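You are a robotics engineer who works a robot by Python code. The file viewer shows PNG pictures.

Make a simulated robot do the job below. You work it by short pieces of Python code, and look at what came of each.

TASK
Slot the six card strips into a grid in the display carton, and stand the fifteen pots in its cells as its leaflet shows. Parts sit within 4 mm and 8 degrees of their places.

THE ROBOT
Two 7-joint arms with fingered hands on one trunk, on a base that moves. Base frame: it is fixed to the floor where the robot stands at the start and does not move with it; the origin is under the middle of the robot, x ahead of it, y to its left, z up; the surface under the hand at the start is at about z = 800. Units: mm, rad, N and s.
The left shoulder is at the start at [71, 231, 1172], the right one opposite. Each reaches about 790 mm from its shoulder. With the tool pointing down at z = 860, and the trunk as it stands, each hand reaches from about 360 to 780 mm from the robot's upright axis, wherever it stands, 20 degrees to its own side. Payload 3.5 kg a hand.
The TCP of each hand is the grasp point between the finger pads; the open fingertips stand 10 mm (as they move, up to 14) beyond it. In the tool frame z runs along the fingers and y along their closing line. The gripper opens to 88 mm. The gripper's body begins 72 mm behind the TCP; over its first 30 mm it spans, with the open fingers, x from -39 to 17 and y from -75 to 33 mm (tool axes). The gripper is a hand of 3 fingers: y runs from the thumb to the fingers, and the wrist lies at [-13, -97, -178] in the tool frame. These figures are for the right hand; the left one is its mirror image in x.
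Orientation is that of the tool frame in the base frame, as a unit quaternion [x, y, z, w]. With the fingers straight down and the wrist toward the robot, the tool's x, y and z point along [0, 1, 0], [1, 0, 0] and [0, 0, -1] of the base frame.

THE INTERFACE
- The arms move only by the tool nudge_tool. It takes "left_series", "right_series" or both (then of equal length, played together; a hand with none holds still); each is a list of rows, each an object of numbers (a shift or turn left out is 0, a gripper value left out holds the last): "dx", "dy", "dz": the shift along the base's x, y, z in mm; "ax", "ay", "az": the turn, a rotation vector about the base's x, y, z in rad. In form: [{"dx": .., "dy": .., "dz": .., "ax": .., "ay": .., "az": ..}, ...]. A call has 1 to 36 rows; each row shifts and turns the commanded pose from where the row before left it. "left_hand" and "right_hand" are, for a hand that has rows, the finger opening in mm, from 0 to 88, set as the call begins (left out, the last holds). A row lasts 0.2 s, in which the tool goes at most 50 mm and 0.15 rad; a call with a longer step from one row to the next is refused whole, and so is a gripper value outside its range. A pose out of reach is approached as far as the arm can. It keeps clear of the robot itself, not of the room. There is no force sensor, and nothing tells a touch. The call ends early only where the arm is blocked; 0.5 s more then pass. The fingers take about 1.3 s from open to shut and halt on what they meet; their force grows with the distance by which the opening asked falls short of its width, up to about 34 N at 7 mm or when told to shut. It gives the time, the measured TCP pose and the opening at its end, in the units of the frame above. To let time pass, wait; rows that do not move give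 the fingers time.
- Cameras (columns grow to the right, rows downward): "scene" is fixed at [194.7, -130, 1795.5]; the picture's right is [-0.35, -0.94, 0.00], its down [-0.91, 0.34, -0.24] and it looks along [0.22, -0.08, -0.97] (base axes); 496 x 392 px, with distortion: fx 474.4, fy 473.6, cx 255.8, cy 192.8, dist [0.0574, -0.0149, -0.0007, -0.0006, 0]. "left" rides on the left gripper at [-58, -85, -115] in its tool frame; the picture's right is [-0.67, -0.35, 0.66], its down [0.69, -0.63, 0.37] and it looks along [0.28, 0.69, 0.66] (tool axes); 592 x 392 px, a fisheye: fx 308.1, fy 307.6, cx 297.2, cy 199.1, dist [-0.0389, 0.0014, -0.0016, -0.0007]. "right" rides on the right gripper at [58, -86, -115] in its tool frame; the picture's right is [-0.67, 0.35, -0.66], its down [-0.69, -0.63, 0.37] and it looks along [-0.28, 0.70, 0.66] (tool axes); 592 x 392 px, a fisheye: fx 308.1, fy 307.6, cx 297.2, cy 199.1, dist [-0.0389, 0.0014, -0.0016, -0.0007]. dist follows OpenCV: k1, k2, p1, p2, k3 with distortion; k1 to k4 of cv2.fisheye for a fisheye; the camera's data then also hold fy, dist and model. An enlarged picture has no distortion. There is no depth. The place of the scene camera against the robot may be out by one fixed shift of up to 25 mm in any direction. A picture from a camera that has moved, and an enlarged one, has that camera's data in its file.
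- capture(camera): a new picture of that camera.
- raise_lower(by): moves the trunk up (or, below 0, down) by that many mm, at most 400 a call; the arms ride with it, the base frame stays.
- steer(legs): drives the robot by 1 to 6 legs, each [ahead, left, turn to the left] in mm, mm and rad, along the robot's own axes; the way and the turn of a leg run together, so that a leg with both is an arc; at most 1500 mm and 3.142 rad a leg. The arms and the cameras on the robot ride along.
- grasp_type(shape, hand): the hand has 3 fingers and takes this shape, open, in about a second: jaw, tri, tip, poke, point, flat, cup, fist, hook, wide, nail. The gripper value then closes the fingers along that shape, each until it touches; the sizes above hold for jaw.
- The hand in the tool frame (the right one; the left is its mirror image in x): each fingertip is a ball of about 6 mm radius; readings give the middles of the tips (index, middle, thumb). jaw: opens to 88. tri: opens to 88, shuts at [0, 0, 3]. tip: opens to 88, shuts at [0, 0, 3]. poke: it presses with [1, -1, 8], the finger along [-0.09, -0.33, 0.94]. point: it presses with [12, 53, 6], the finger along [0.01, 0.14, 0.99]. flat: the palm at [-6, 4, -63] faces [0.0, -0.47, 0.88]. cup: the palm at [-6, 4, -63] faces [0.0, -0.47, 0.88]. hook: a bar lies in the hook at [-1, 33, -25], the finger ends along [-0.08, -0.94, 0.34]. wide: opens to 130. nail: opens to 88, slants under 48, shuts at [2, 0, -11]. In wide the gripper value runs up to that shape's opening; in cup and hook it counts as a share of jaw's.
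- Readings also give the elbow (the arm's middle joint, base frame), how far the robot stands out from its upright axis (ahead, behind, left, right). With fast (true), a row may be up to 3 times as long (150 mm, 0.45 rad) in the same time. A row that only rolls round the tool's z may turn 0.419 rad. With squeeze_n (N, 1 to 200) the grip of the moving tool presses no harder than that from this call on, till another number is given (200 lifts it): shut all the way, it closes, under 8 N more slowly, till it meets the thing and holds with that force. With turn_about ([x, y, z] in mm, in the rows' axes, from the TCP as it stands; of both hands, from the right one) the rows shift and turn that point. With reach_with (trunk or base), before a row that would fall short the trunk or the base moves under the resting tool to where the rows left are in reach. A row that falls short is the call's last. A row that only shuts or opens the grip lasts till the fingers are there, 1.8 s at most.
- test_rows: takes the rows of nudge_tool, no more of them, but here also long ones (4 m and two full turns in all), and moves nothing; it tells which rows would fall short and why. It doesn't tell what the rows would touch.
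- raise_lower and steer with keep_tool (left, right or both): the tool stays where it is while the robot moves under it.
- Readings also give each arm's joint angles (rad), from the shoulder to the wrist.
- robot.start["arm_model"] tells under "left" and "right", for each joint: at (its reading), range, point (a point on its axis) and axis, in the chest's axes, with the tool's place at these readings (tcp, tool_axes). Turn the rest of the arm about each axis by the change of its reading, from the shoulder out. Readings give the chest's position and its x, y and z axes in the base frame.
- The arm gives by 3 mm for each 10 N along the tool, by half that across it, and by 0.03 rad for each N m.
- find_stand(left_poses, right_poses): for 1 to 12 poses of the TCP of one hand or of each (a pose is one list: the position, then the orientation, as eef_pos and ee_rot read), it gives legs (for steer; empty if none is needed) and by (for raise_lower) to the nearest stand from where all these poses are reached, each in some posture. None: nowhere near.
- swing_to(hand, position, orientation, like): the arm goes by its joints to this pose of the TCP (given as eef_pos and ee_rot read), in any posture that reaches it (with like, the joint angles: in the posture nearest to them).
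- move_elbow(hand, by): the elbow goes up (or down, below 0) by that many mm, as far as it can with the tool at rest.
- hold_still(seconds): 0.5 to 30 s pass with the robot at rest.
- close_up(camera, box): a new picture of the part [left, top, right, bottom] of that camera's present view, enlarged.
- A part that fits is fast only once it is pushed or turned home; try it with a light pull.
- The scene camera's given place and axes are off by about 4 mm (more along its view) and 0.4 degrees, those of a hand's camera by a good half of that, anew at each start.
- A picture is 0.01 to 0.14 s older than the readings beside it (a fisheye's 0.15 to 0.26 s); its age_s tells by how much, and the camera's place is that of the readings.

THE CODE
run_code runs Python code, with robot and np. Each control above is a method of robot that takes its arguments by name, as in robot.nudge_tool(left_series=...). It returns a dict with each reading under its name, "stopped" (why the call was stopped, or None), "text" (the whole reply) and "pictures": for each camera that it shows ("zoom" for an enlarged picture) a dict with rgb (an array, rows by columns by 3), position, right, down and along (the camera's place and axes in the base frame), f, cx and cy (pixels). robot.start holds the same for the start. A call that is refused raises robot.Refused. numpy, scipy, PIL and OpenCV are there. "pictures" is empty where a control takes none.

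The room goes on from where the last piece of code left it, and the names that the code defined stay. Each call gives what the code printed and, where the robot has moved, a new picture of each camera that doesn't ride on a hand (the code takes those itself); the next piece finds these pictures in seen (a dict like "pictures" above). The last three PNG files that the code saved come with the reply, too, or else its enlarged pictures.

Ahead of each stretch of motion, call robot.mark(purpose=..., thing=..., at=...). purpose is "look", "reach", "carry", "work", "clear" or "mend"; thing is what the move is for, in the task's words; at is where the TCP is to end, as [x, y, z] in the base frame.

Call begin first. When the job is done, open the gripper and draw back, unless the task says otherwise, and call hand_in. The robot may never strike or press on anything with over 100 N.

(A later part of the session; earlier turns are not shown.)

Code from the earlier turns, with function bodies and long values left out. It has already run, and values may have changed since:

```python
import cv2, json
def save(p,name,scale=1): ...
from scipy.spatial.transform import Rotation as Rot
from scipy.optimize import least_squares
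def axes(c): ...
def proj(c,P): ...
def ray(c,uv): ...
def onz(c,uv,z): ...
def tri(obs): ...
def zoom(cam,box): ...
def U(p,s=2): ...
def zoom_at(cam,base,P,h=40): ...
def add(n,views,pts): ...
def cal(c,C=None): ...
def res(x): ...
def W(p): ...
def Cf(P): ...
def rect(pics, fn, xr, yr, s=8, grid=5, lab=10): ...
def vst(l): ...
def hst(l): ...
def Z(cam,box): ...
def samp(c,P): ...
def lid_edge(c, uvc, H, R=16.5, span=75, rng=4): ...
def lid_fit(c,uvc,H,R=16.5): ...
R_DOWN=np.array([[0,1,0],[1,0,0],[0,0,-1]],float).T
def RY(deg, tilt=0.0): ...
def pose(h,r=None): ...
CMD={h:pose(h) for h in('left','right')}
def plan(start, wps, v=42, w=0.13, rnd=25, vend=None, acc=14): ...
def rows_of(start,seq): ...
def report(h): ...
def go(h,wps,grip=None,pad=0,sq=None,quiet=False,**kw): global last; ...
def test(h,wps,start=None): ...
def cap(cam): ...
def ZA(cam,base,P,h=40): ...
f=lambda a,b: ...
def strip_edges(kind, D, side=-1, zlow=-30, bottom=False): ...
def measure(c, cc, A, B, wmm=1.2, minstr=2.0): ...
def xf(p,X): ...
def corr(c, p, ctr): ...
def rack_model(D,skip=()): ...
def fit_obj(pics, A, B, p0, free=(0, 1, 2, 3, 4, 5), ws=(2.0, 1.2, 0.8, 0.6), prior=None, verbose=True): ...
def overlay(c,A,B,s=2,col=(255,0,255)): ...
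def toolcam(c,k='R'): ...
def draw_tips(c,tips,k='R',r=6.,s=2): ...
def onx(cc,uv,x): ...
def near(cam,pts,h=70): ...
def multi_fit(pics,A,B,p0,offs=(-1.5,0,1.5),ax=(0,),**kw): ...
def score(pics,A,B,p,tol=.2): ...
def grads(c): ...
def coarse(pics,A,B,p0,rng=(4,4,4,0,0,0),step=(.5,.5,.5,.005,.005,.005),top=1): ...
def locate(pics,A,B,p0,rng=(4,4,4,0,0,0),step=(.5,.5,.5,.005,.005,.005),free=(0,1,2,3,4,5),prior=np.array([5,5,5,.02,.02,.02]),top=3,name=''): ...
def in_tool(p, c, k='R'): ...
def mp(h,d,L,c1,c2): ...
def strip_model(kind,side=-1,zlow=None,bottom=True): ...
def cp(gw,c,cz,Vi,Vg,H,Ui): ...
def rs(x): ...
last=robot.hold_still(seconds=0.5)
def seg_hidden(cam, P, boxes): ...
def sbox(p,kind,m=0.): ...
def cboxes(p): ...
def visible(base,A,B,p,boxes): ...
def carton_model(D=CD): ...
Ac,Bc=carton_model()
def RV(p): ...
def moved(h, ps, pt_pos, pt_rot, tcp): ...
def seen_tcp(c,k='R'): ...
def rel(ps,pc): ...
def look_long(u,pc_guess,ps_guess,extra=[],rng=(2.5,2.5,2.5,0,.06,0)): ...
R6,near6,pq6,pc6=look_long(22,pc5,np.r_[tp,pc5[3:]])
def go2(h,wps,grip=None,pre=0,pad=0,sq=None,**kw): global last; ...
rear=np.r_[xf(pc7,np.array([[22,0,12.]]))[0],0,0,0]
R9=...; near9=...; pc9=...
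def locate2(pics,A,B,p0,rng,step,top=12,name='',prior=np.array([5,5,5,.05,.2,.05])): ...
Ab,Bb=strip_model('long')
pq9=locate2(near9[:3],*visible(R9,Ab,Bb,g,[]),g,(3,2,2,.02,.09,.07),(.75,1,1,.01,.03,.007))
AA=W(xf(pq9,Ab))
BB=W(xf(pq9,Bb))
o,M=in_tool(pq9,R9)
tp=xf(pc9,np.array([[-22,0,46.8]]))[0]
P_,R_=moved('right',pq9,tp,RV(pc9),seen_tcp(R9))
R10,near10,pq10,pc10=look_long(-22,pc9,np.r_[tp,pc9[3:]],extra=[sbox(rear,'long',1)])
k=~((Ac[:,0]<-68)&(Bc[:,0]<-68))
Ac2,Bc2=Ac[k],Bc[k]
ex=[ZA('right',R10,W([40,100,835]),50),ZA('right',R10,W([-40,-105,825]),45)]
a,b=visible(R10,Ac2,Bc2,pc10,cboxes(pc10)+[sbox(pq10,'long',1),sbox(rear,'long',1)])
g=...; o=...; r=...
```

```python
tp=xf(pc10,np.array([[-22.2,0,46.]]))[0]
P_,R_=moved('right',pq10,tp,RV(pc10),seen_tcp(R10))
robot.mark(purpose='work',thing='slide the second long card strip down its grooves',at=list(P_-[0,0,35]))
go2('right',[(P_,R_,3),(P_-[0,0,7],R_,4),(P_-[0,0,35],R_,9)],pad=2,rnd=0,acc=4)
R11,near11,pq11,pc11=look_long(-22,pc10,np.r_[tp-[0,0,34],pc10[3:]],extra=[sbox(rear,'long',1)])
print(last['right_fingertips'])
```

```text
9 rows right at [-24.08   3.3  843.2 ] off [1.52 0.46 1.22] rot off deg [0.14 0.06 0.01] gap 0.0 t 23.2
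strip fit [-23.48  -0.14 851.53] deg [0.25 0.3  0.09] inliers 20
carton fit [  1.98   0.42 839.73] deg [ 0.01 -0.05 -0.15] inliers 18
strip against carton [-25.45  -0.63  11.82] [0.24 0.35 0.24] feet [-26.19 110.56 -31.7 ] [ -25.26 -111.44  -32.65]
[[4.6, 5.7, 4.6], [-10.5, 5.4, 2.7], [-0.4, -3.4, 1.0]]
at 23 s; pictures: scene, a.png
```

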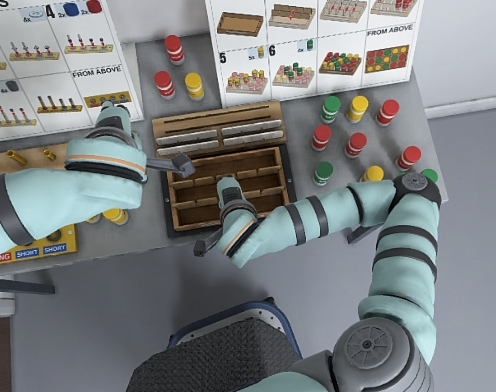

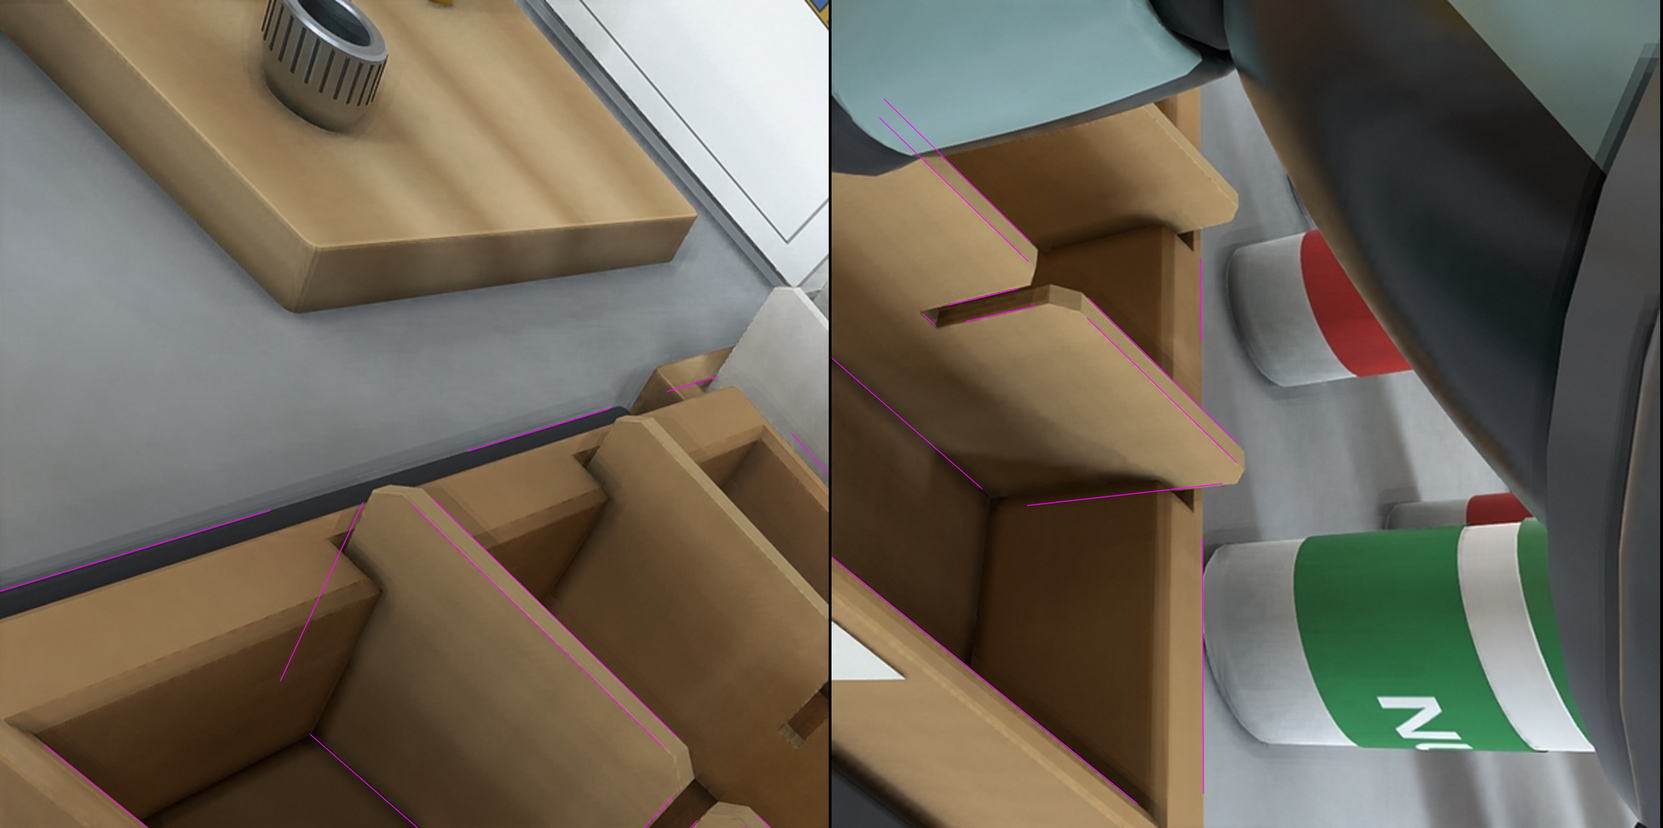

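```python
def release_and_reach(name_done,name,u,v,grip=10):
    robot.mark(purpose='clear',thing=name_done,at=list(CMD['right'][0]+[0,0,30]))
    go2('right',[],grip=grip,pad=1)
    robot.mark(purpose='reach',thing=name,at=list(W([u,v,840.5])))
    c=Cf(CMD['right'][0]); Rn=CMD['right'][1]
    go2('right',[(W([c[0],c[1],862]),Rn,16),(W([c[0],c[1],882]),Rn,30),(W([u,v,887]),RY(0),42),(W([u,v,862]),RY(0),14),(W([u,v,840.5]),RY(0),8)],rnd=14,pad=2,acc=10,w=.14)
    print('elbow',last['right_elbow'])
    b,ps_=near('right',[[u,v+35,840],[u,v-30,840]])
    Aw,Bw=strip_model('w',zlow=-30,bottom=False); g=np.array([u-.5,v-2,846,0,0,0])
    p=locate(ps_,*visible(b,Aw,Bw,g,[]),g,rng=(3,3,3,0,0,0),prior=np.array([5,3,3,.01,.05,.02]),top=5)
    o,M=in_tool(p,b); print('in tool',o,np.degrees(Rot.from_matrix(M@R_DOWN).as_rotvec()))
    save(hst([overlay(z,W(xf(p,Aw)),W(xf(p,Bw))) for z in ps_]),'a.png',.6)
release_and_reach('second long card strip','first cross card strip',121.7,70.2)
```

```text
1 rows right at [-26.12   3.31 840.5 ] off [-0.52  0.46 -1.48] rot off deg [0.04 0.29 0.01] gap 10.1 t 24.4
14 rows right at [123.1   71.03 840.8 ] off [1.4  0.83 0.3 ] rot off deg [0.16 0.02 0.11] gap 9.7 t 27.3
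elbow [324.5, -342.7, 1028.9]
 fit [120.53  68.51 846.33] deg [ 0.12 -1.38 -0.15] inliers 10
in tool [-2.88 -1.25 -5.38] [-1.24 -0.16  0.48]
at 27 s; pictures: scene, a.png
```

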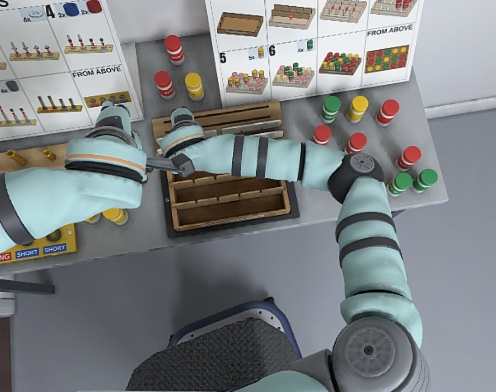

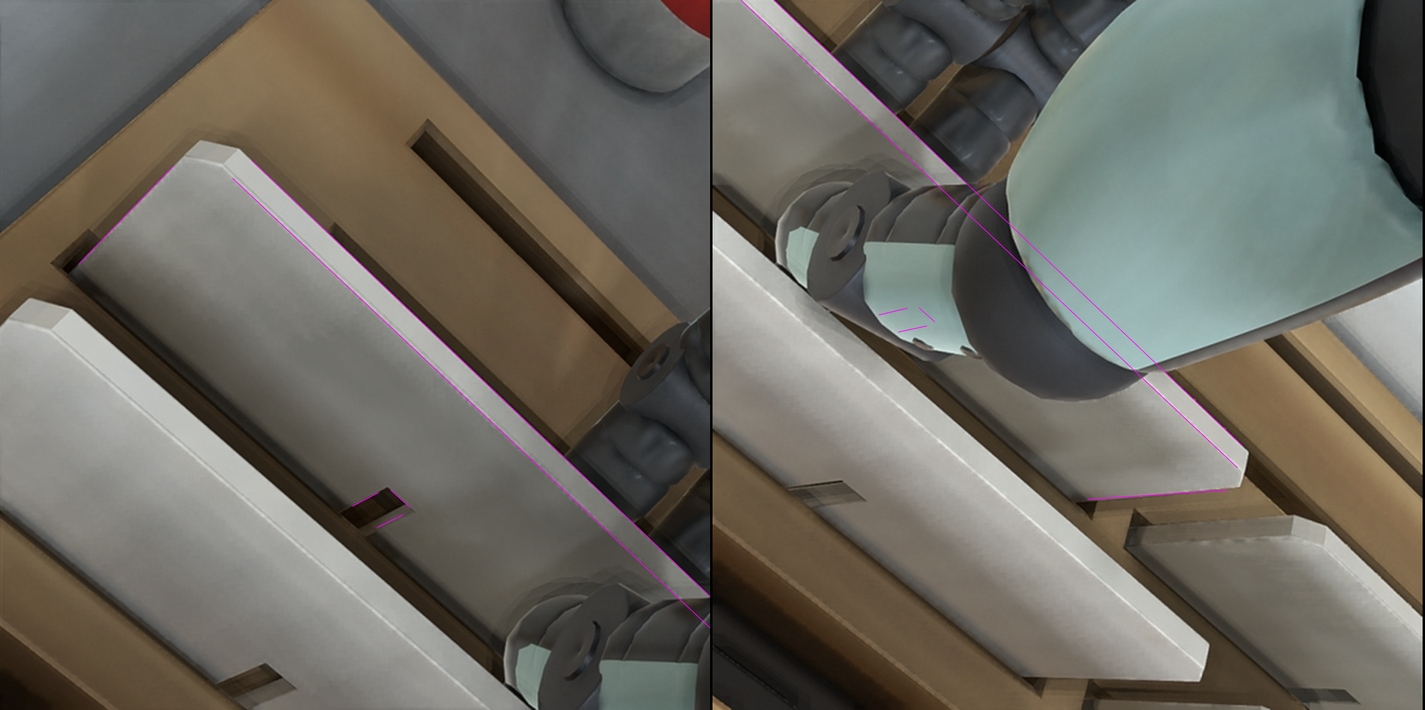

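```python
def carry_cross(name,v,hov=None,tilt=-7.3):
    go2('right',[],grip=0,pad=1)
    c0=Cf(CMD['right'][0]); c=np.array([-1.3,v-2.9,892.5]) if hov is None else np.array(hov)+[0,v,0]
    robot.mark(purpose='carry',thing=name,at=list(W(c-[0,0,48])))
    go2('right',[(W([c0[0],c0[1],860]),RY(0),14),(W([c0[0],c0[1],908]),RY(0),30),(W([c[0],c[1],910]),RY(90,tilt),42),(W(c),RY(90,tilt),15)],rnd=15,pad=3,w=.14)
    print('elbow',last['right_elbow'],last['right_joint angles'],last['right_fingertips'])
carry_cross('first cross card strip into the leftmost slots',66)
R12=cap('right'); save(R12,'a.png',2)
near12=[ZA('right',R12,W(p),h) for p,h in (([-40,66,865],75),([35,66,865],70),([-22,20,845],70),([22,20,845],60))]
save(near12[0],'b.png',2); save(near12[1],'c.png',2)
```

```text
1 rows right at [123.2   71.05 841.1 ] off [1.5  0.85 0.6 ] rot off deg [0.16 0.02 0.19] gap 0.0 t 28.2
20 rows right at [ -0.29  63.64 893.9 ] off [1.01 0.54 1.4 ] rot off deg [ 0.39  0.3  -0.22] gap 0.0 t 32.6
elbow [272.3, -439.5, 1053.6] [0.976, 0.983, -0.892, 1.913, 1.838, -1.054, -0.157] [[5.3, 2.7, 3.7], [-8.7, 5.2, 3.3], [0.4, -3.7, 1.5]]
at 33 s; pictures: scene, a.png, b.png, c.png
```

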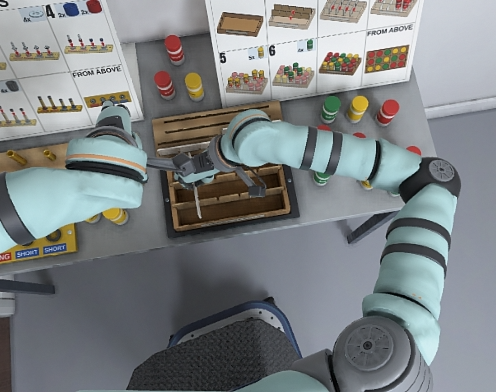

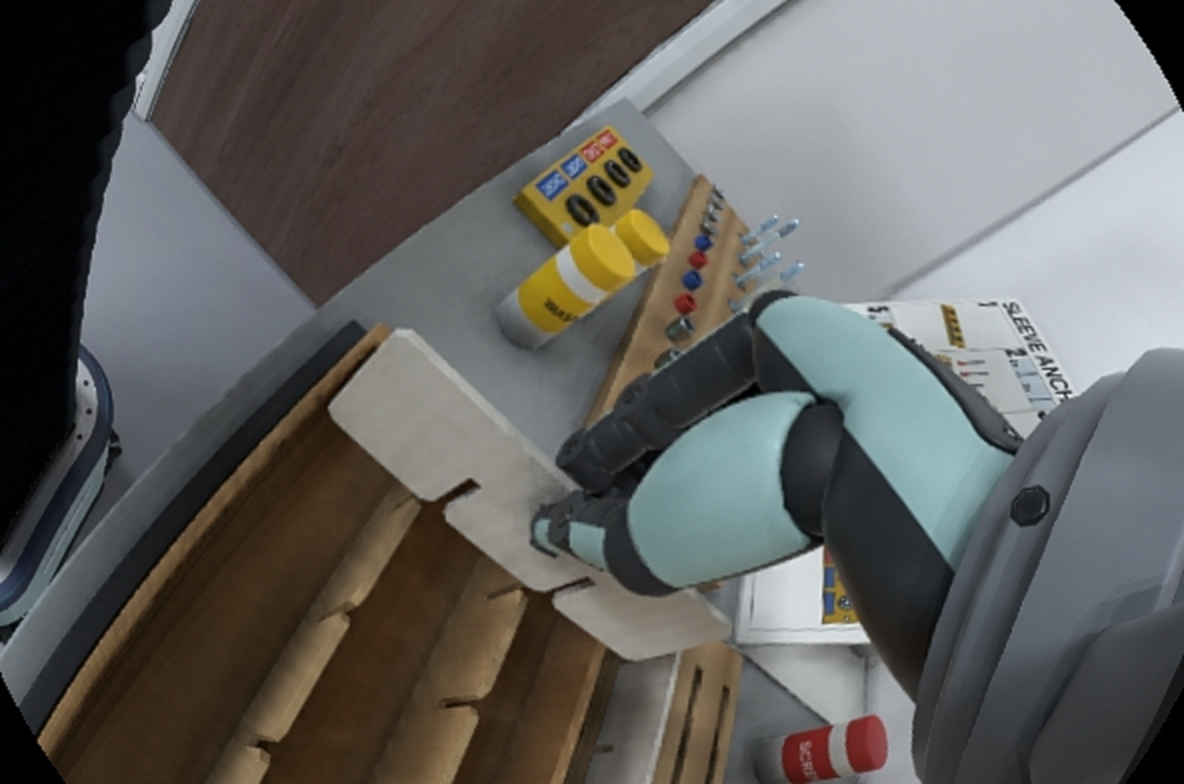

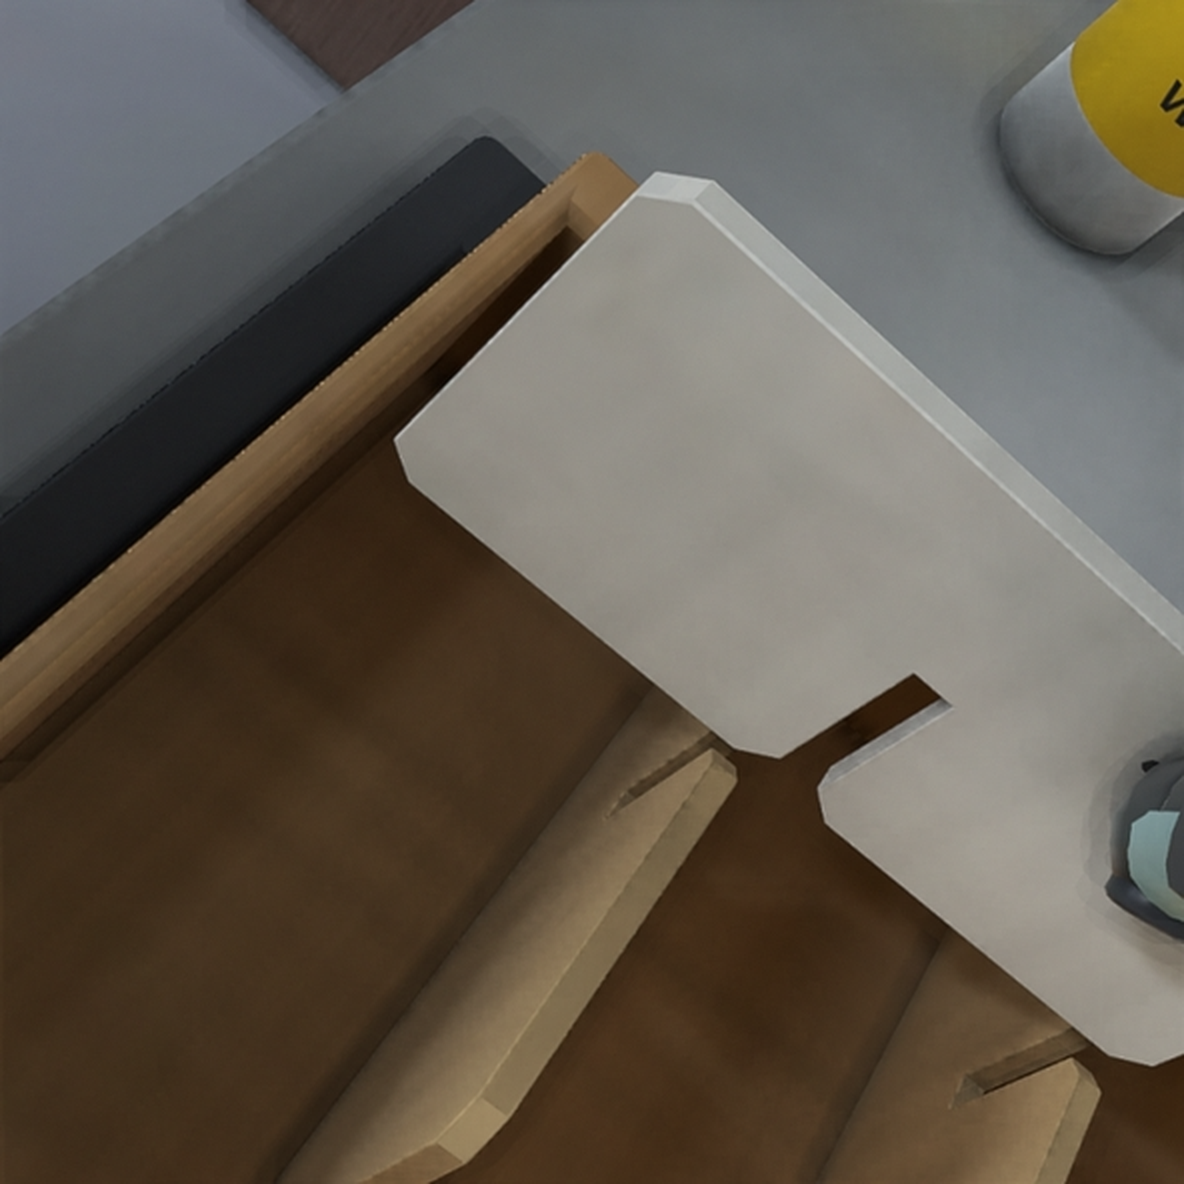

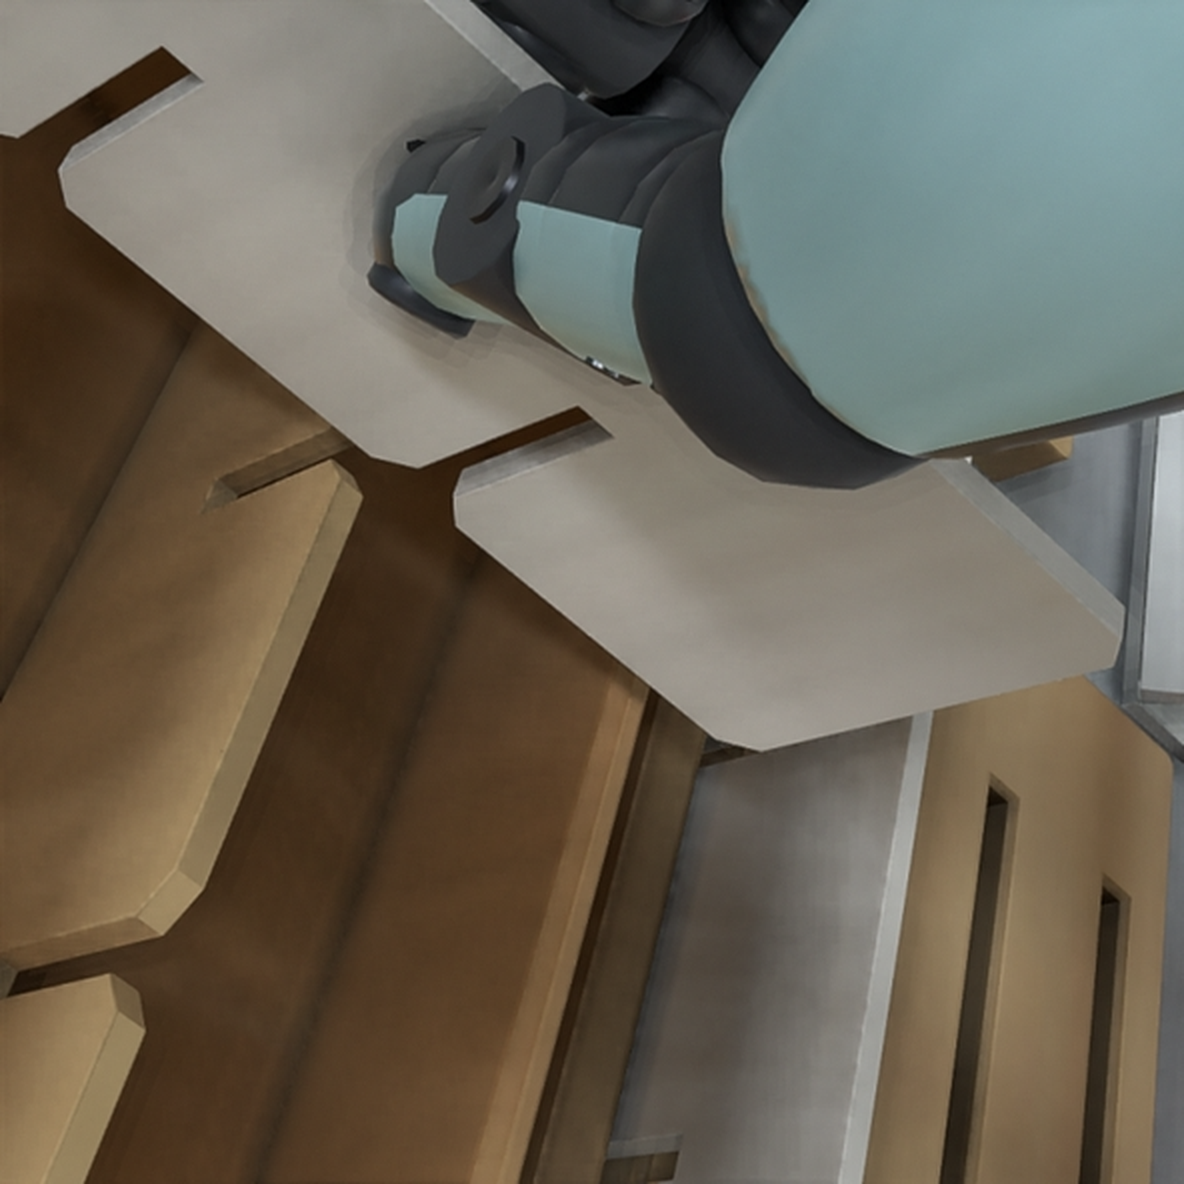

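```python
Rz90=Rot.from_euler('z',np.pi/2).as_matrix()
Ax,Bx=[m@Rz90.T for m in strip_model('w')]
def xbox(p,m=0.): return (np.array(p,float),(-63.5-m,-1.5-m,-44-m),(63.5+m,1.5+m,m))
Alg,Blg=strip_model('long',zlow=-10,bottom=False)
def look_cross(v,gs,gl,placed=[],wide=True,png='a.png'):
    b=cap('right'); zc=gs[2]
    ps_=[ZA('right',b,W(p),h) for p,h in (([-40,v,zc-30],75),([35,v,zc-30],70),([-22,v-40,845],70),([22,v-40,845],60))]
    a,b2=visible(b,Ax,Bx,gs,[])
    if wide: ps=locate2(ps_[:2],a,b2,gs,(3,3,2,.09,.02,.06),(1,.75,1,.03,.01,.012),name='cross')
    else: ps=locate(ps_[:2],a,b2,gs,rng=(2,2,2,0,0,0),prior=np.array([5,5,5,.05,.03,.03]),top=5,name='cross')
    bx=[xbox(ps,1)]+[xbox(p,1) for p in placed]
    fr=gl+[-22,0,0,0,0,0]; rr=gl+[22,0,0,0,0,0]
    a1,b1=visible(b,Alg,Blg,fr,bx); a2,b2_=visible(b,Alg,Blg,rr,bx+[sbox(fr,'long',1)])
    AA=np.vstack([a1+[-22,0,0],a2+[22,0,0]]);BB=np.vstack([b1+[-22,0,0],b2_+[22,0,0]])
    pl=locate(ps_,AA,BB,gl,rng=(3.5,3.5,3,0,0,0),prior=np.array([5,5,5,.005,.005,.01]),top=6,name='longs')
    out=[]
    for u_,(a_,b_) in ((-22,(a1,b1)),(22,(a2,b2_))):
        g=np.r_[xf(pl,np.array([[u_,0,0.]]))[0],pl[3:]]
        q=coarse(ps_,a_,b_,g,(1,2,0,0,0,0),(.25,.25,1,1,1,1))[0]
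        q=fit_obj(ps_,a_,b_,q,free=(0,1,4),ws=(.7,.5),prior=np.array([2,2,1,1,.02,1]),verbose=False); out.append(q)
        slot=xf(q,np.array([[0,v,0.]]))[0]; foot=xf(ps,np.array([[u_,0,-44.]]))[0]
        print(' long',u_,'fit',q[:3],'slot',slot,'foot - slot',foot-slot,'inl',score(ps_,a_,b_,q))
    print(' cross against longs deg',np.degrees((RV(pl).inv()*RV(ps)).as_rotvec()))
    A_=np.vstack([W(xf(ps,Ax)),W(xf(out[0],a1)),W(xf(out[1],a2))]);B_=np.vstack([W(xf(ps,Bx)),W(xf(out[0],b1)),W(xf(out[1],b2_))])
    save(hst([overlay(ps_[0],A_,B_),overlay(ps_[1],A_,B_)]),png,.7)
    return b,ps,pl,out
X1=look_cross(66,np.array([1.5,65,899,0,0,0.]),np.array([1.5,-1,850.5,0,0,0.]))
```

```text
cross fit [  0.26  67.12 896.69] deg [-0.15 -2.87 -1.39] inliers 14
longs fit [ -2.42   2.51 852.56] deg [-0.97 -0.01 -0.47] inliers 40
 long -22 fit [-24.37   3.58 852.55] slot [-23.83  69.57 851.44] foot - slot [ 4.33 -2.06  0.21] inl 16
 long 22 fit [ 19.57   2.3  852.56] slot [ 20.11  68.28 851.45] foot - slot [ 4.32 -1.84  2.4 ] inl 23
 cross against longs deg [ 0.83 -2.85 -0.95]
at 33 s; pictures: a.png
```

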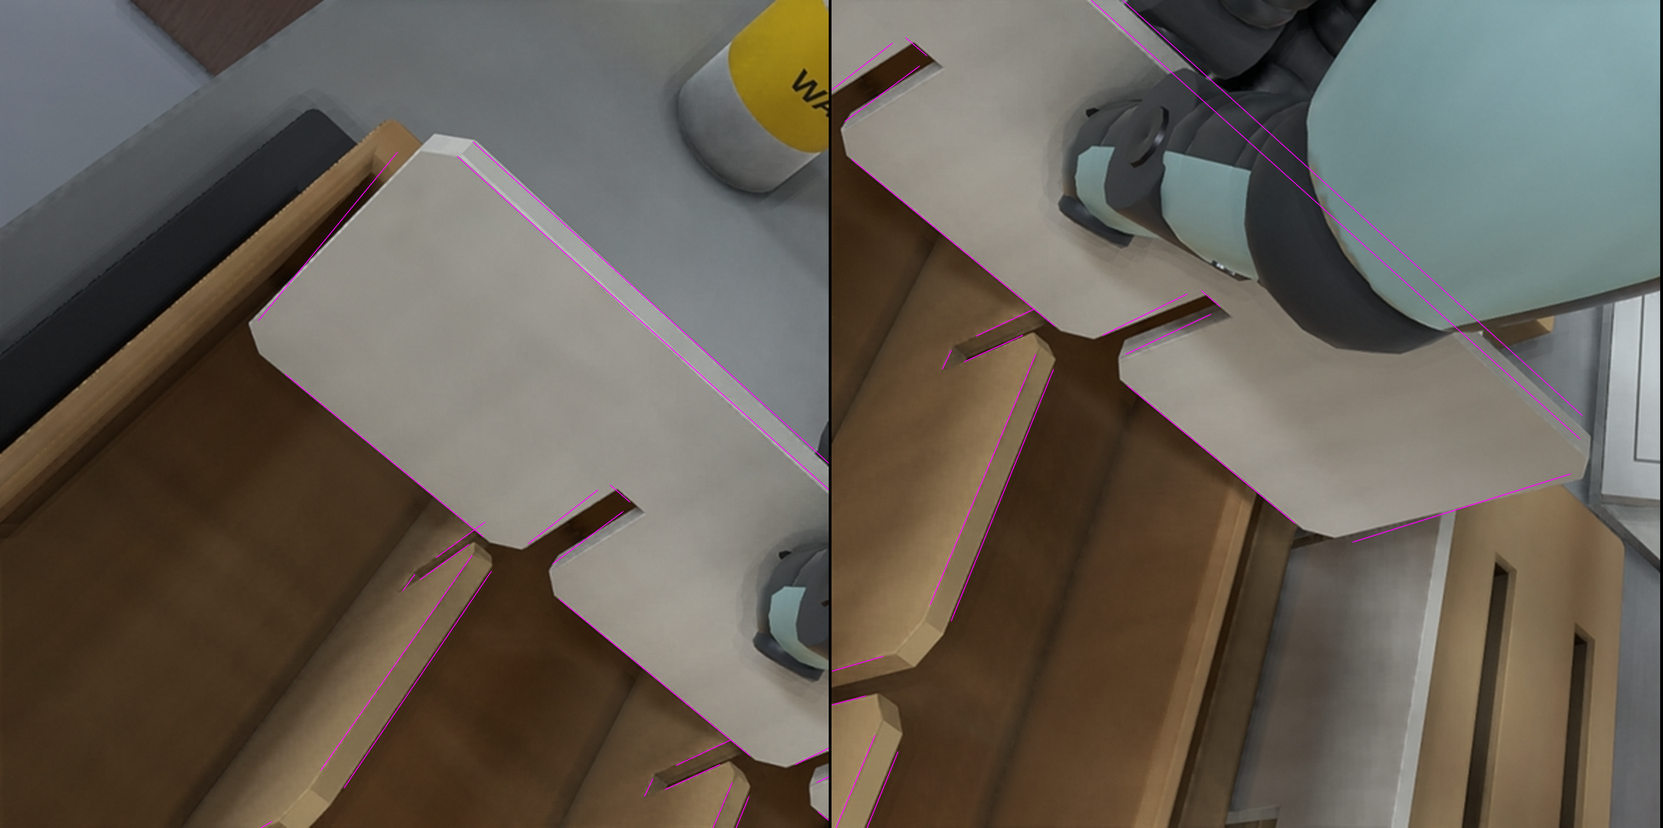

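```python
def mp(L,sw):
    n=-1.5
    return [(0,(693,203),(-L+3,n,0)),(0,(640,197),(-L,n,-3)),(0,(396,441),(-L,n,-41)),(0,(407,479),(-L+3,n,-44)),(0,(915,674),(-22-sw,n,-22)),(0,(952,707),(-22+sw,n,-22)),(0,(781,757),(-22-sw,n,-41)),(0,(738,749),(-25-sw,n,-44)),(0,(820,790),(-22+sw,n,-41)),(0,(825,822),(-19+sw,n,-44)),
    (1,(579,407),(22-sw,n,-22)),(1,(614,436),(22+sw,n,-22)),(1,(762,750),(L,n,-41)),(1,(718,739),(L-3,n,-44)),(1,(1112,666),(L,n,-3)),(1,(1119,640),(L-3,n,0))]
def rs(x): return np.concatenate([proj(cal(near12[i]),W(xf(x[:6],np.array([X]))))[0]-U(uv) for i,uv,X in mp(*x[6:])])
s_=least_squares(rs,np.r_[0,66,898,0,0,0,63.5,1.9],x_scale='jac'); x=s_.x
print(x[:3],np.degrees(x[3:6]),x[6:],np.abs(s_.fun).max(),s_.fun.std())
X1=look_cross(66,x[:6].copy(),X1[2],wide=False)
print(seen_tcp(X1[0]))
```

```text
[  2.41  65.3  898.13] [1.13 0.28 0.95] [63.67  2.02] 1.7129569628115178 0.9566733729796562
cross fit [  0.42  67.03 896.76] deg [-0.11 -2.65 -1.25] inliers 14
longs fit [ -2.29   2.84 852.01] deg [-1.09 -0.09 -0.64] inliers 37
 long -22 fit [-24.3    3.6  851.97] slot [-23.56  69.58 850.72] foot - slot [ 4.04 -2.18  1.07] inl 18
 long 22 fit [ 19.71   2.53 852.05] slot [ 20.45  68.52 850.79] foot - slot [ 3.98 -2.08  3.03] inl 23
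 cross against longs deg [ 1.   -2.55 -0.63]
[ -1.05  63.48 892.33]
at 33 s; pictures: a.png
```

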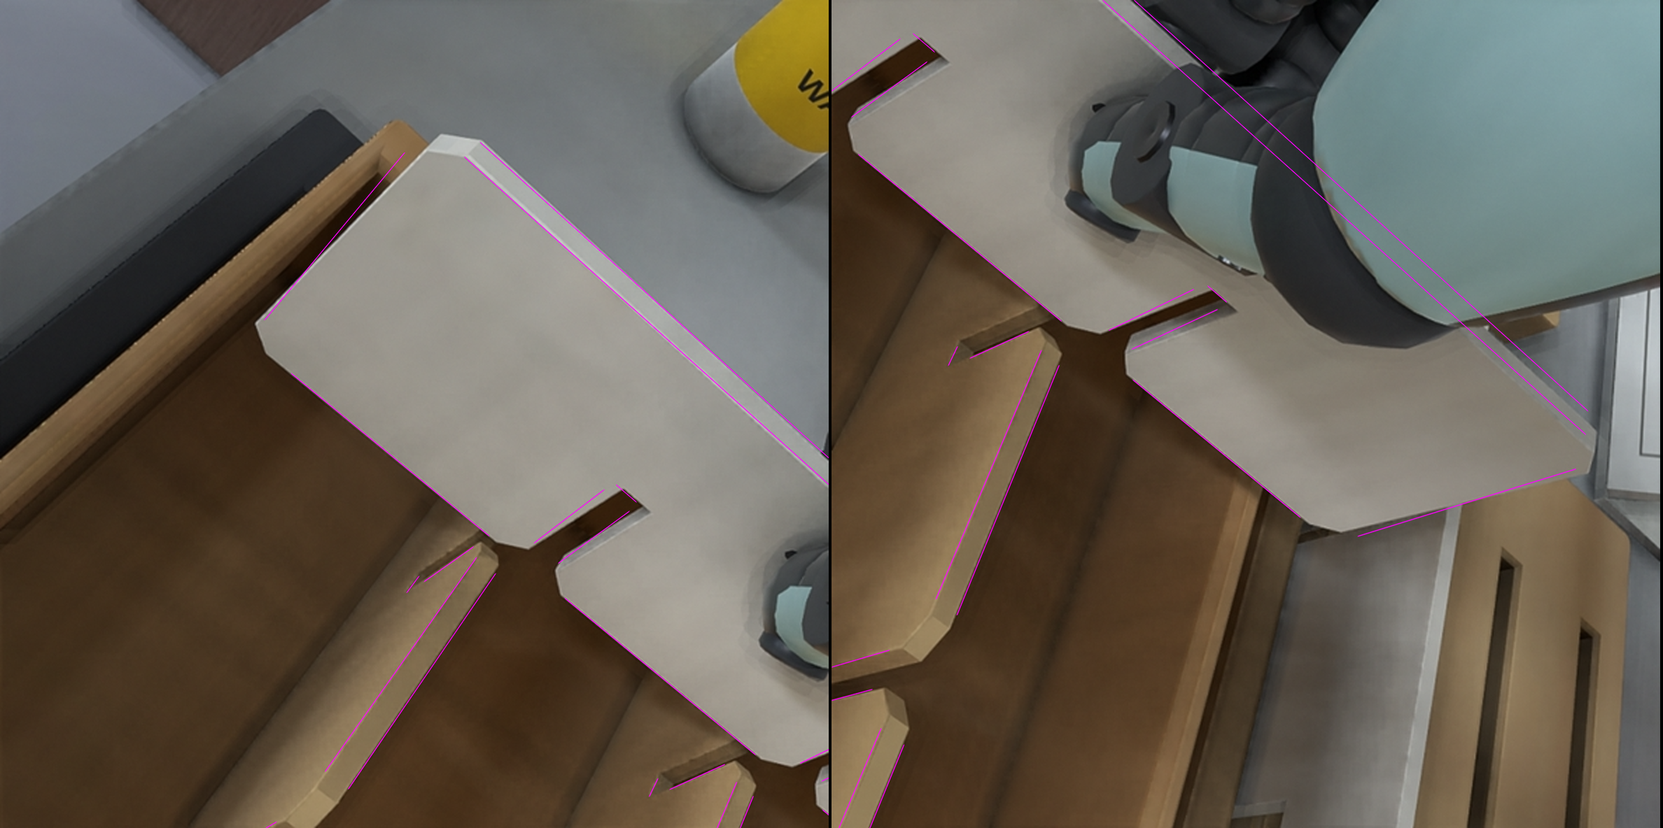

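```python
a,b2=visible(R12,Ax,Bx,x[:6],[])
print(len(a),len(Ax),score(near12[:2],a,b2,x[:6]),score(near12[:2],a,b2,X1[1]))
p=fit_obj(near12[:2],a,b2,x[:6],ws=(.6,.5)); print(score(near12[:2],a,b2,p))
save(hst([overlay(near12[0],W(xf(x[:6],Ax)),W(xf(x[:6],Bx))),overlay(near12[1],W(xf(x[:6],Ax)),W(xf(x[:6],Bx)))]),'a.png',.7)
print(Ax[-12:],Bx[-12:])
```

```text
13 23 10 14
fit [  2.02  64.54 898.6 ] deg [1.44 0.26 0.93] n 17 med 0.029
14
[[-39.33   1.5    0.  ]
 [ 63.5   -1.5   -5.  ]
 [-63.5   -1.5   -5.  ]
 [ 23.9   -1.5  -24.  ]
 [ 20.1   -1.5  -24.  ]
 [-20.1   -1.5  -24.  ]
 [-23.9   -1.5  -24.  ]
 [ 57.5   -1.5  -44.  ]
 [ 16.    -1.5  -44.  ]
 [-28.    -1.5  -44.  ]
 [ 23.5   -1.5  -22.  ]
 [-20.5   -1.5  -22.  ]] [[-59.    1.5   0. ]
 [ 63.5  -1.5 -39.5]
 [-63.5  -1.5 -39.5]
 [ 23.9  -1.5 -39.5]
 [ 20.1  -1.5 -39.5]
 [-20.1  -1.5 -39.5]
 [-23.9  -1.5 -39.5]
 [ 28.   -1.5 -44. ]
 [-16.   -1.5 -44. ]
 [-57.5  -1.5 -44. ]
 [ 20.5  -1.5 -22. ]
 [-23.5  -1.5 -22. ]]
at 33 s; pictures: a.png
```

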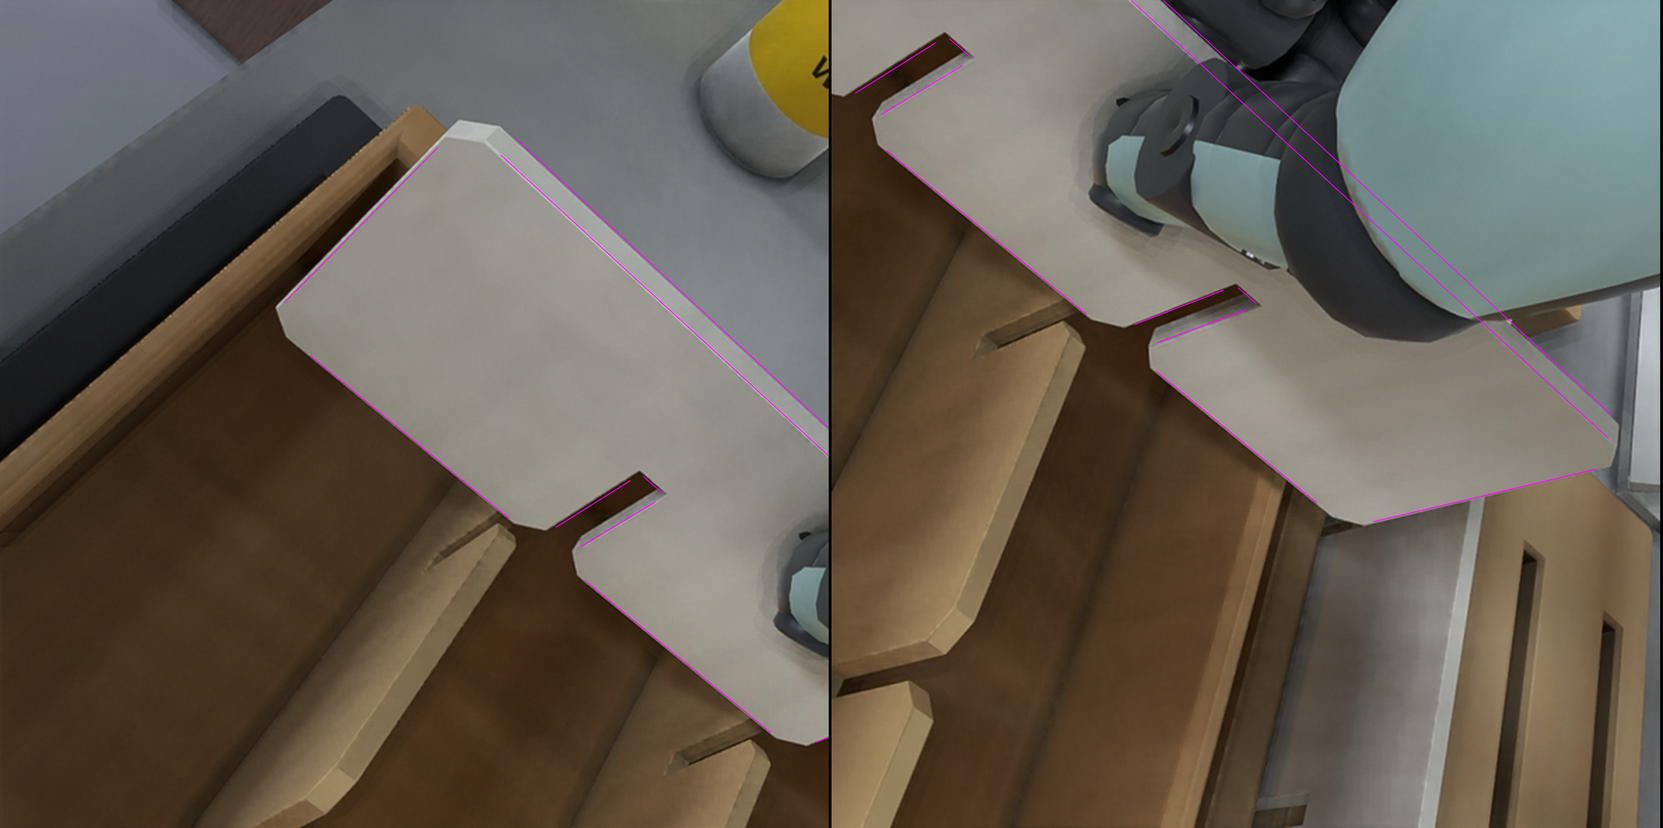

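```python
from matplotlib.path import Path as MPath
```

```text
Traceback (most recent call last):
  File "code44", line 2, in <module>
    from matplotlib.path import Path as MPath
ModuleNotFoundError: No module named 'matplotlib'
at 33 s; pictures: none, as the robot has not moved
```

```python
def outline(kind):
    c=3.;sw=2.0;h=44.
    if kind=='long':
        L=113.3; P=[(-L,-c),(-L+c,0)]
        for s_ in(-66,-22,22,66): P+=[(s_-sw-c,0),(s_-sw,-c),(s_-sw,-22),(s_+sw,-22),(s_+sw,-c),(s_+sw+c,0)]
        P+=[(L-c,0),(L,-c),(L,-h+c),(L-c,-h),(-L+c,-h),(-L,-h+c)]
    else:
        L=63.6; P=[(-L,-c),(-L+c,0),(L-c,0),(L,-c),(L,-h+c),(L-c,-h)]
        for s_ in(22,-22): P+=[(s_+sw+c,-h),(s_+sw,-h+c),(s_+sw,-22),(s_-sw,-22),(s_-sw,-h+c),(s_-sw-c,-h)]
        P+=[(-L+c,-h),(-L,-h+c)]
    return np.array(P,float)     # clockwise in (along, z)
def poly_model(kind,axis,p,campos,zmin=-99,seg=14):
    # axis 0: the strip's normal is u; axis 1: it is v
    P=outline(kind); cnt=P.astype(np.float32).reshape(-1,1,2); cam=RV(p).inv().apply(campos-p[:3]); al=1-axis
    side=np.sign(cam[axis]); A=[];B=[]
    def p3(q,n):
        x=np.zeros(3); x[axis]=n; x[al]=q[0]; x[2]=q[1]; return x
    for a,b in zip(P,np.roll(P,-1,0)):
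        ln=np.linalg.norm(b-a); d=(b-a)/ln; a2=a+d*.6; b2=b-d*.6; n=int(np.ceil(ln/seg)); nrm=np.array([-d[1],d[0]])
        for i in range(n):
            q0=a2+(b2-a2)*i/n; q1=a2+(b2-a2)*(i+1)/n; m=(q0+q1)/2
            if min(q0[1],q1[1])<zmin: continue
            X=p3(m,-1.5*side); t=3./abs(cam[axis]-X[axis]); Y=X+(cam-X)*t; y=np.array([Y[al],Y[2]]); off=(y-m)@nrm
            vis=off>0 and cv2.pointPolygonTest(cnt,(float(y[0]),float(y[1])),True)<-min(.5,off*.5)
            if not(vis and off<.9): A.append(p3(q0,1.5*side));B.append(p3(q1,1.5*side))
            if vis: A.append(p3(q0,-1.5*side));B.append(p3(q1,-1.5*side))
    return np.array(A),np.array(B)
def look_cross(v,gs,gl,placed=[],wide=True,png='a.png',longs=True):
    b=cap('right'); zc=gs[2]; cam=Cf(cal(b)['position'])
    ps_=[ZA('right',b,W(p),h) for p,h in (([-35,v,zc-25],75),([35,v,zc-28],70),([-22,v-40,845],70),([22,v-40,845],60))]
    hid=[] if zc>885 else [sbox(gl+[s_,0,0,0,0,0],'long',.5) for s_ in(-22,22)]+cboxes(gl-[0,0,12,0,0,0])
    a,b2=visible(b,*poly_model('w',1,gs,cam),gs,hid)
    if wide: ps=locate2(ps_[:2],a,b2,gs,(3,3,2,.09,.024,.06),(.75,.75,1,.03,.012,.015),name='cross',top=20)
    else: ps=locate(ps_[:2],a,b2,gs,rng=(2.5,2.5,2.5,0,0,0),prior=np.array([5,5,5,.05,.03,.03]),top=5,name='cross')
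    bx=[xbox(ps,1)]+[xbox(p,1) for p in placed]
    fr=gl+[-22,0,0,0,0,0]; rr=gl+[22,0,0,0,0,0]
    a1,b1=visible(b,*poly_model('long',0,fr,cam,-24),fr,bx); a2,b2_=visible(b,*poly_model('long',0,rr,cam,-24),rr,bx+[sbox(fr,'long',1)])
    AA=np.vstack([a1+[-22,0,0],a2+[22,0,0]]);BB=np.vstack([b1+[-22,0,0],b2_+[22,0,0]])
    pl=locate(ps_,AA,BB,gl,rng=(3.5,3.5,3,0,0,0),prior=np.array([5,5,5,.005,.005,.005]),top=4,name='longs')
    out=[];sl=[]
    for u_,(a_,b_) in ((-22,(a1,b1)),(22,(a2,b2_))):
        g=np.r_[xf(pl,np.array([[u_,0,0.]]))[0],pl[3:]]
        q=locate(ps_,a_,b_,g,rng=(1.5,2,1,0,0,0),step=(.3,.3,.5,1,1,1),prior=np.array([2,2,1,.004,.02,.004]),name=' long'); out.append(q)
        slot=xf(q,np.array([[0,v,0.]]))[0]; foot=xf(ps,np.array([[u_,0,-44.]]))[0]; sl.append(slot)
        print('   slot',slot,'foot - slot',foot-slot)
    print(' cross against longs deg',np.degrees((RV(pl).inv()*RV(ps)).as_rotvec()),'tcp seen',seen_tcp(b))
    a,b2=visible(b,*poly_model('w',1,ps,cam),ps,hid)
    A_=np.vstack([W(xf(ps,a)),W(xf(out[0],a1)),W(xf(out[1],a2))]);B_=np.vstack([W(xf(ps,b2)),W(xf(out[0],b1)),W(xf(out[1],b2_))])
    save(hst([overlay(ps_[0],A_,B_),overlay(ps_[1],A_,B_)]),png,.7)
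    return dict(b=b,ps=ps,pl=pl,longs=out,slots=np.array(sl))
X1=look_cross(66,np.array([1.5,65,899,0,0,0.]),np.array([-1.5,2,851.5,0,0,0.]))
```

```text
cross fit [  1.99  64.92 898.23] deg [1.3  0.   0.74] inliers 52
longs fit [ -2.4    2.86 852.12] deg [-1.15  0.06 -0.67] inliers 86
 long fit [-23.99   3.87 850.94] deg [-1.09  0.23 -0.36] inliers 44
   slot [-23.57  69.86 849.69] foot - slot [ 3.55 -4.22  4.55]
 long fit [ 19.68   2.62 851.93] deg [-1.09  0.05 -0.66] inliers 54
   slot [ 20.45  68.6  850.68] foot - slot [ 3.53 -2.4   3.57]
 cross against longs deg [ 2.45 -0.05  1.41] tcp seen [ -1.05  63.48 892.33]
at 33 s; pictures: a.png
```

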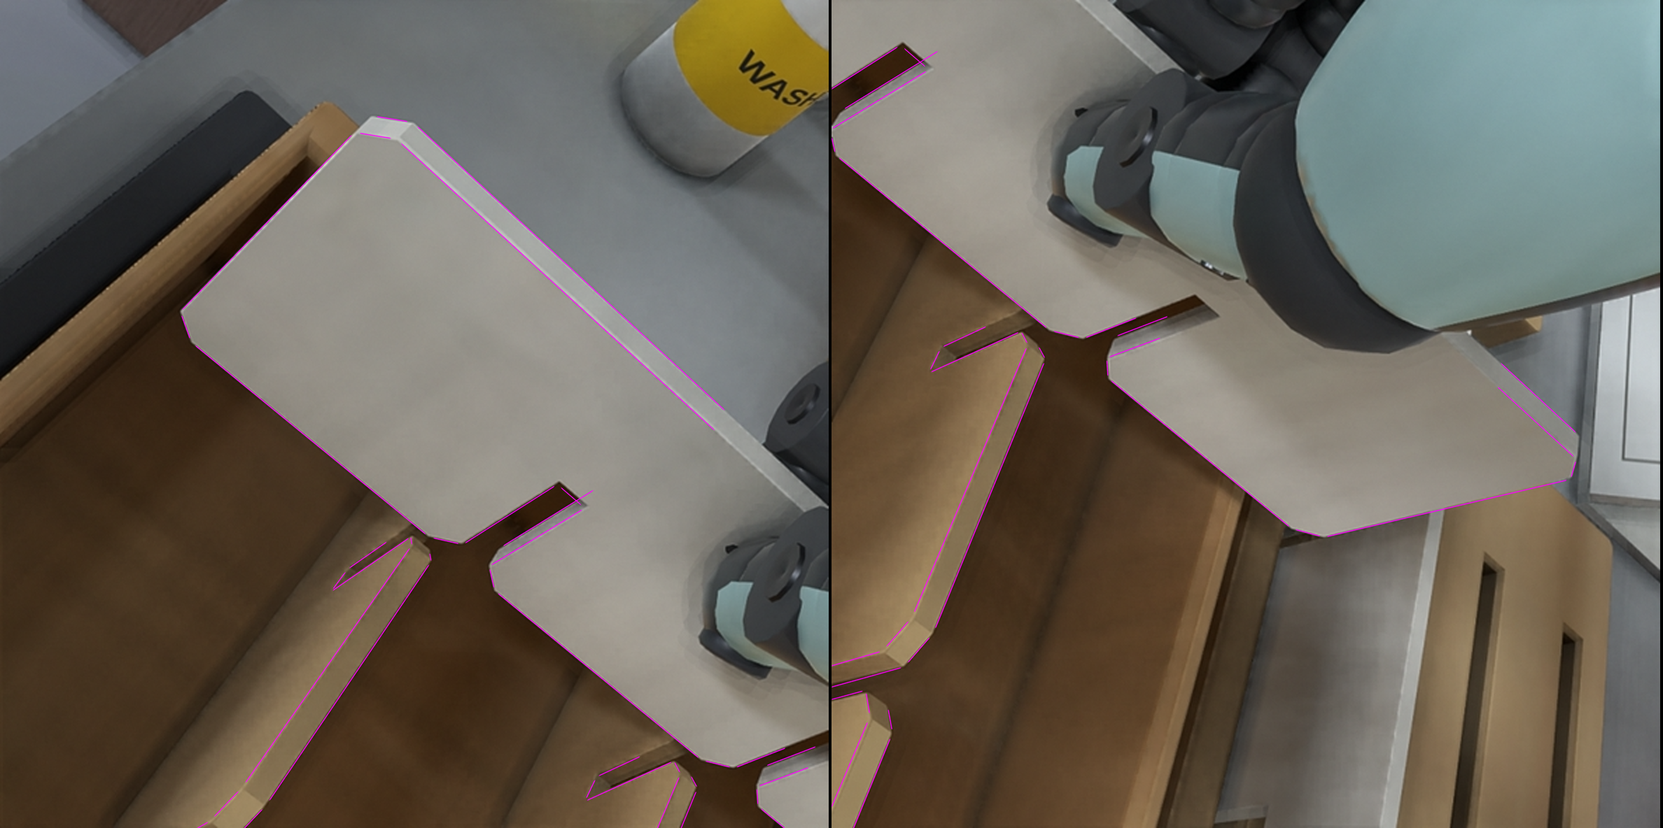

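```python
def insert_cross(X,name,v,press=1.2,stop=None):
    global P_,R_
    sl=X['slots']; pl=X['pl']; m=sl.mean(0); d=RV(pl).inv().apply(sl[1]-sl[0]); yaw=np.arctan2(d[1],d[0])
    Rt=RV(pl)*Rot.from_euler('z',yaw*.5); tp=m+Rt.apply([0,0,46.])
    P_,R_=moved('right',X['ps'],tp,Rt,seen_tcp(X['b']))
    X['hover']=Cf(P_)-[0,v,0]; X['R']=R_; X['tp']=tp; X['Rt']=Rt
    robot.mark(purpose='work',thing=name,at=list(P_-[0,0,46+press]))
    go2('right',[(P_,R_,4),(P_-[0,0,9],R_,4.5),(P_-[0,0,46+press],R_,10)],pad=2,rnd=0,acc=4,w=.12)
    print(last['right_fingertips'])
insert_cross(X1,'slide the first cross card strip down its slots',66)
Y1=look_cross(66,np.r_[X1['tp']-[0,0,46],X1['Rt'].as_rotvec()],X1['pl'],wide=False)
```

```text
14 rows right at [ -4.81  66.93 843.9 ] off [ 0.04 -1.26  0.59] rot off deg [ 0.35 -0.13  0.17] gap 0.0 t 35.5
[[4.6, 4.3, 3.5], [-11.1, 6.0, 2.7], [0.4, -3.7, 1.5]]
cross fit [ -2.16  68.04 850.77] deg [-1.3   0.17 -2.08] inliers 29
longs fit [ -2.76   1.33 852.7 ] deg [-1.63  1.14 -0.86] inliers 59
 long fit [-22.03   5.04 846.62] deg [-1.6   1.3  -0.79] inliers 45
   slot [-21.14  71.01 844.77] foot - slot [ -3.16  -3.16 -37.93]
 long fit [ 18.26  -0.21 853.25] deg [0.05 0.2  0.47] inliers 35
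   slot [ 17.73  65.79 853.31] foot - slot [  1.95   0.46 -46.59]
 cross against longs deg [ 0.35 -0.94 -1.23] tcp seen [ -5.47  66.52 844.68]
at 36 s; pictures: scene, a.png
```

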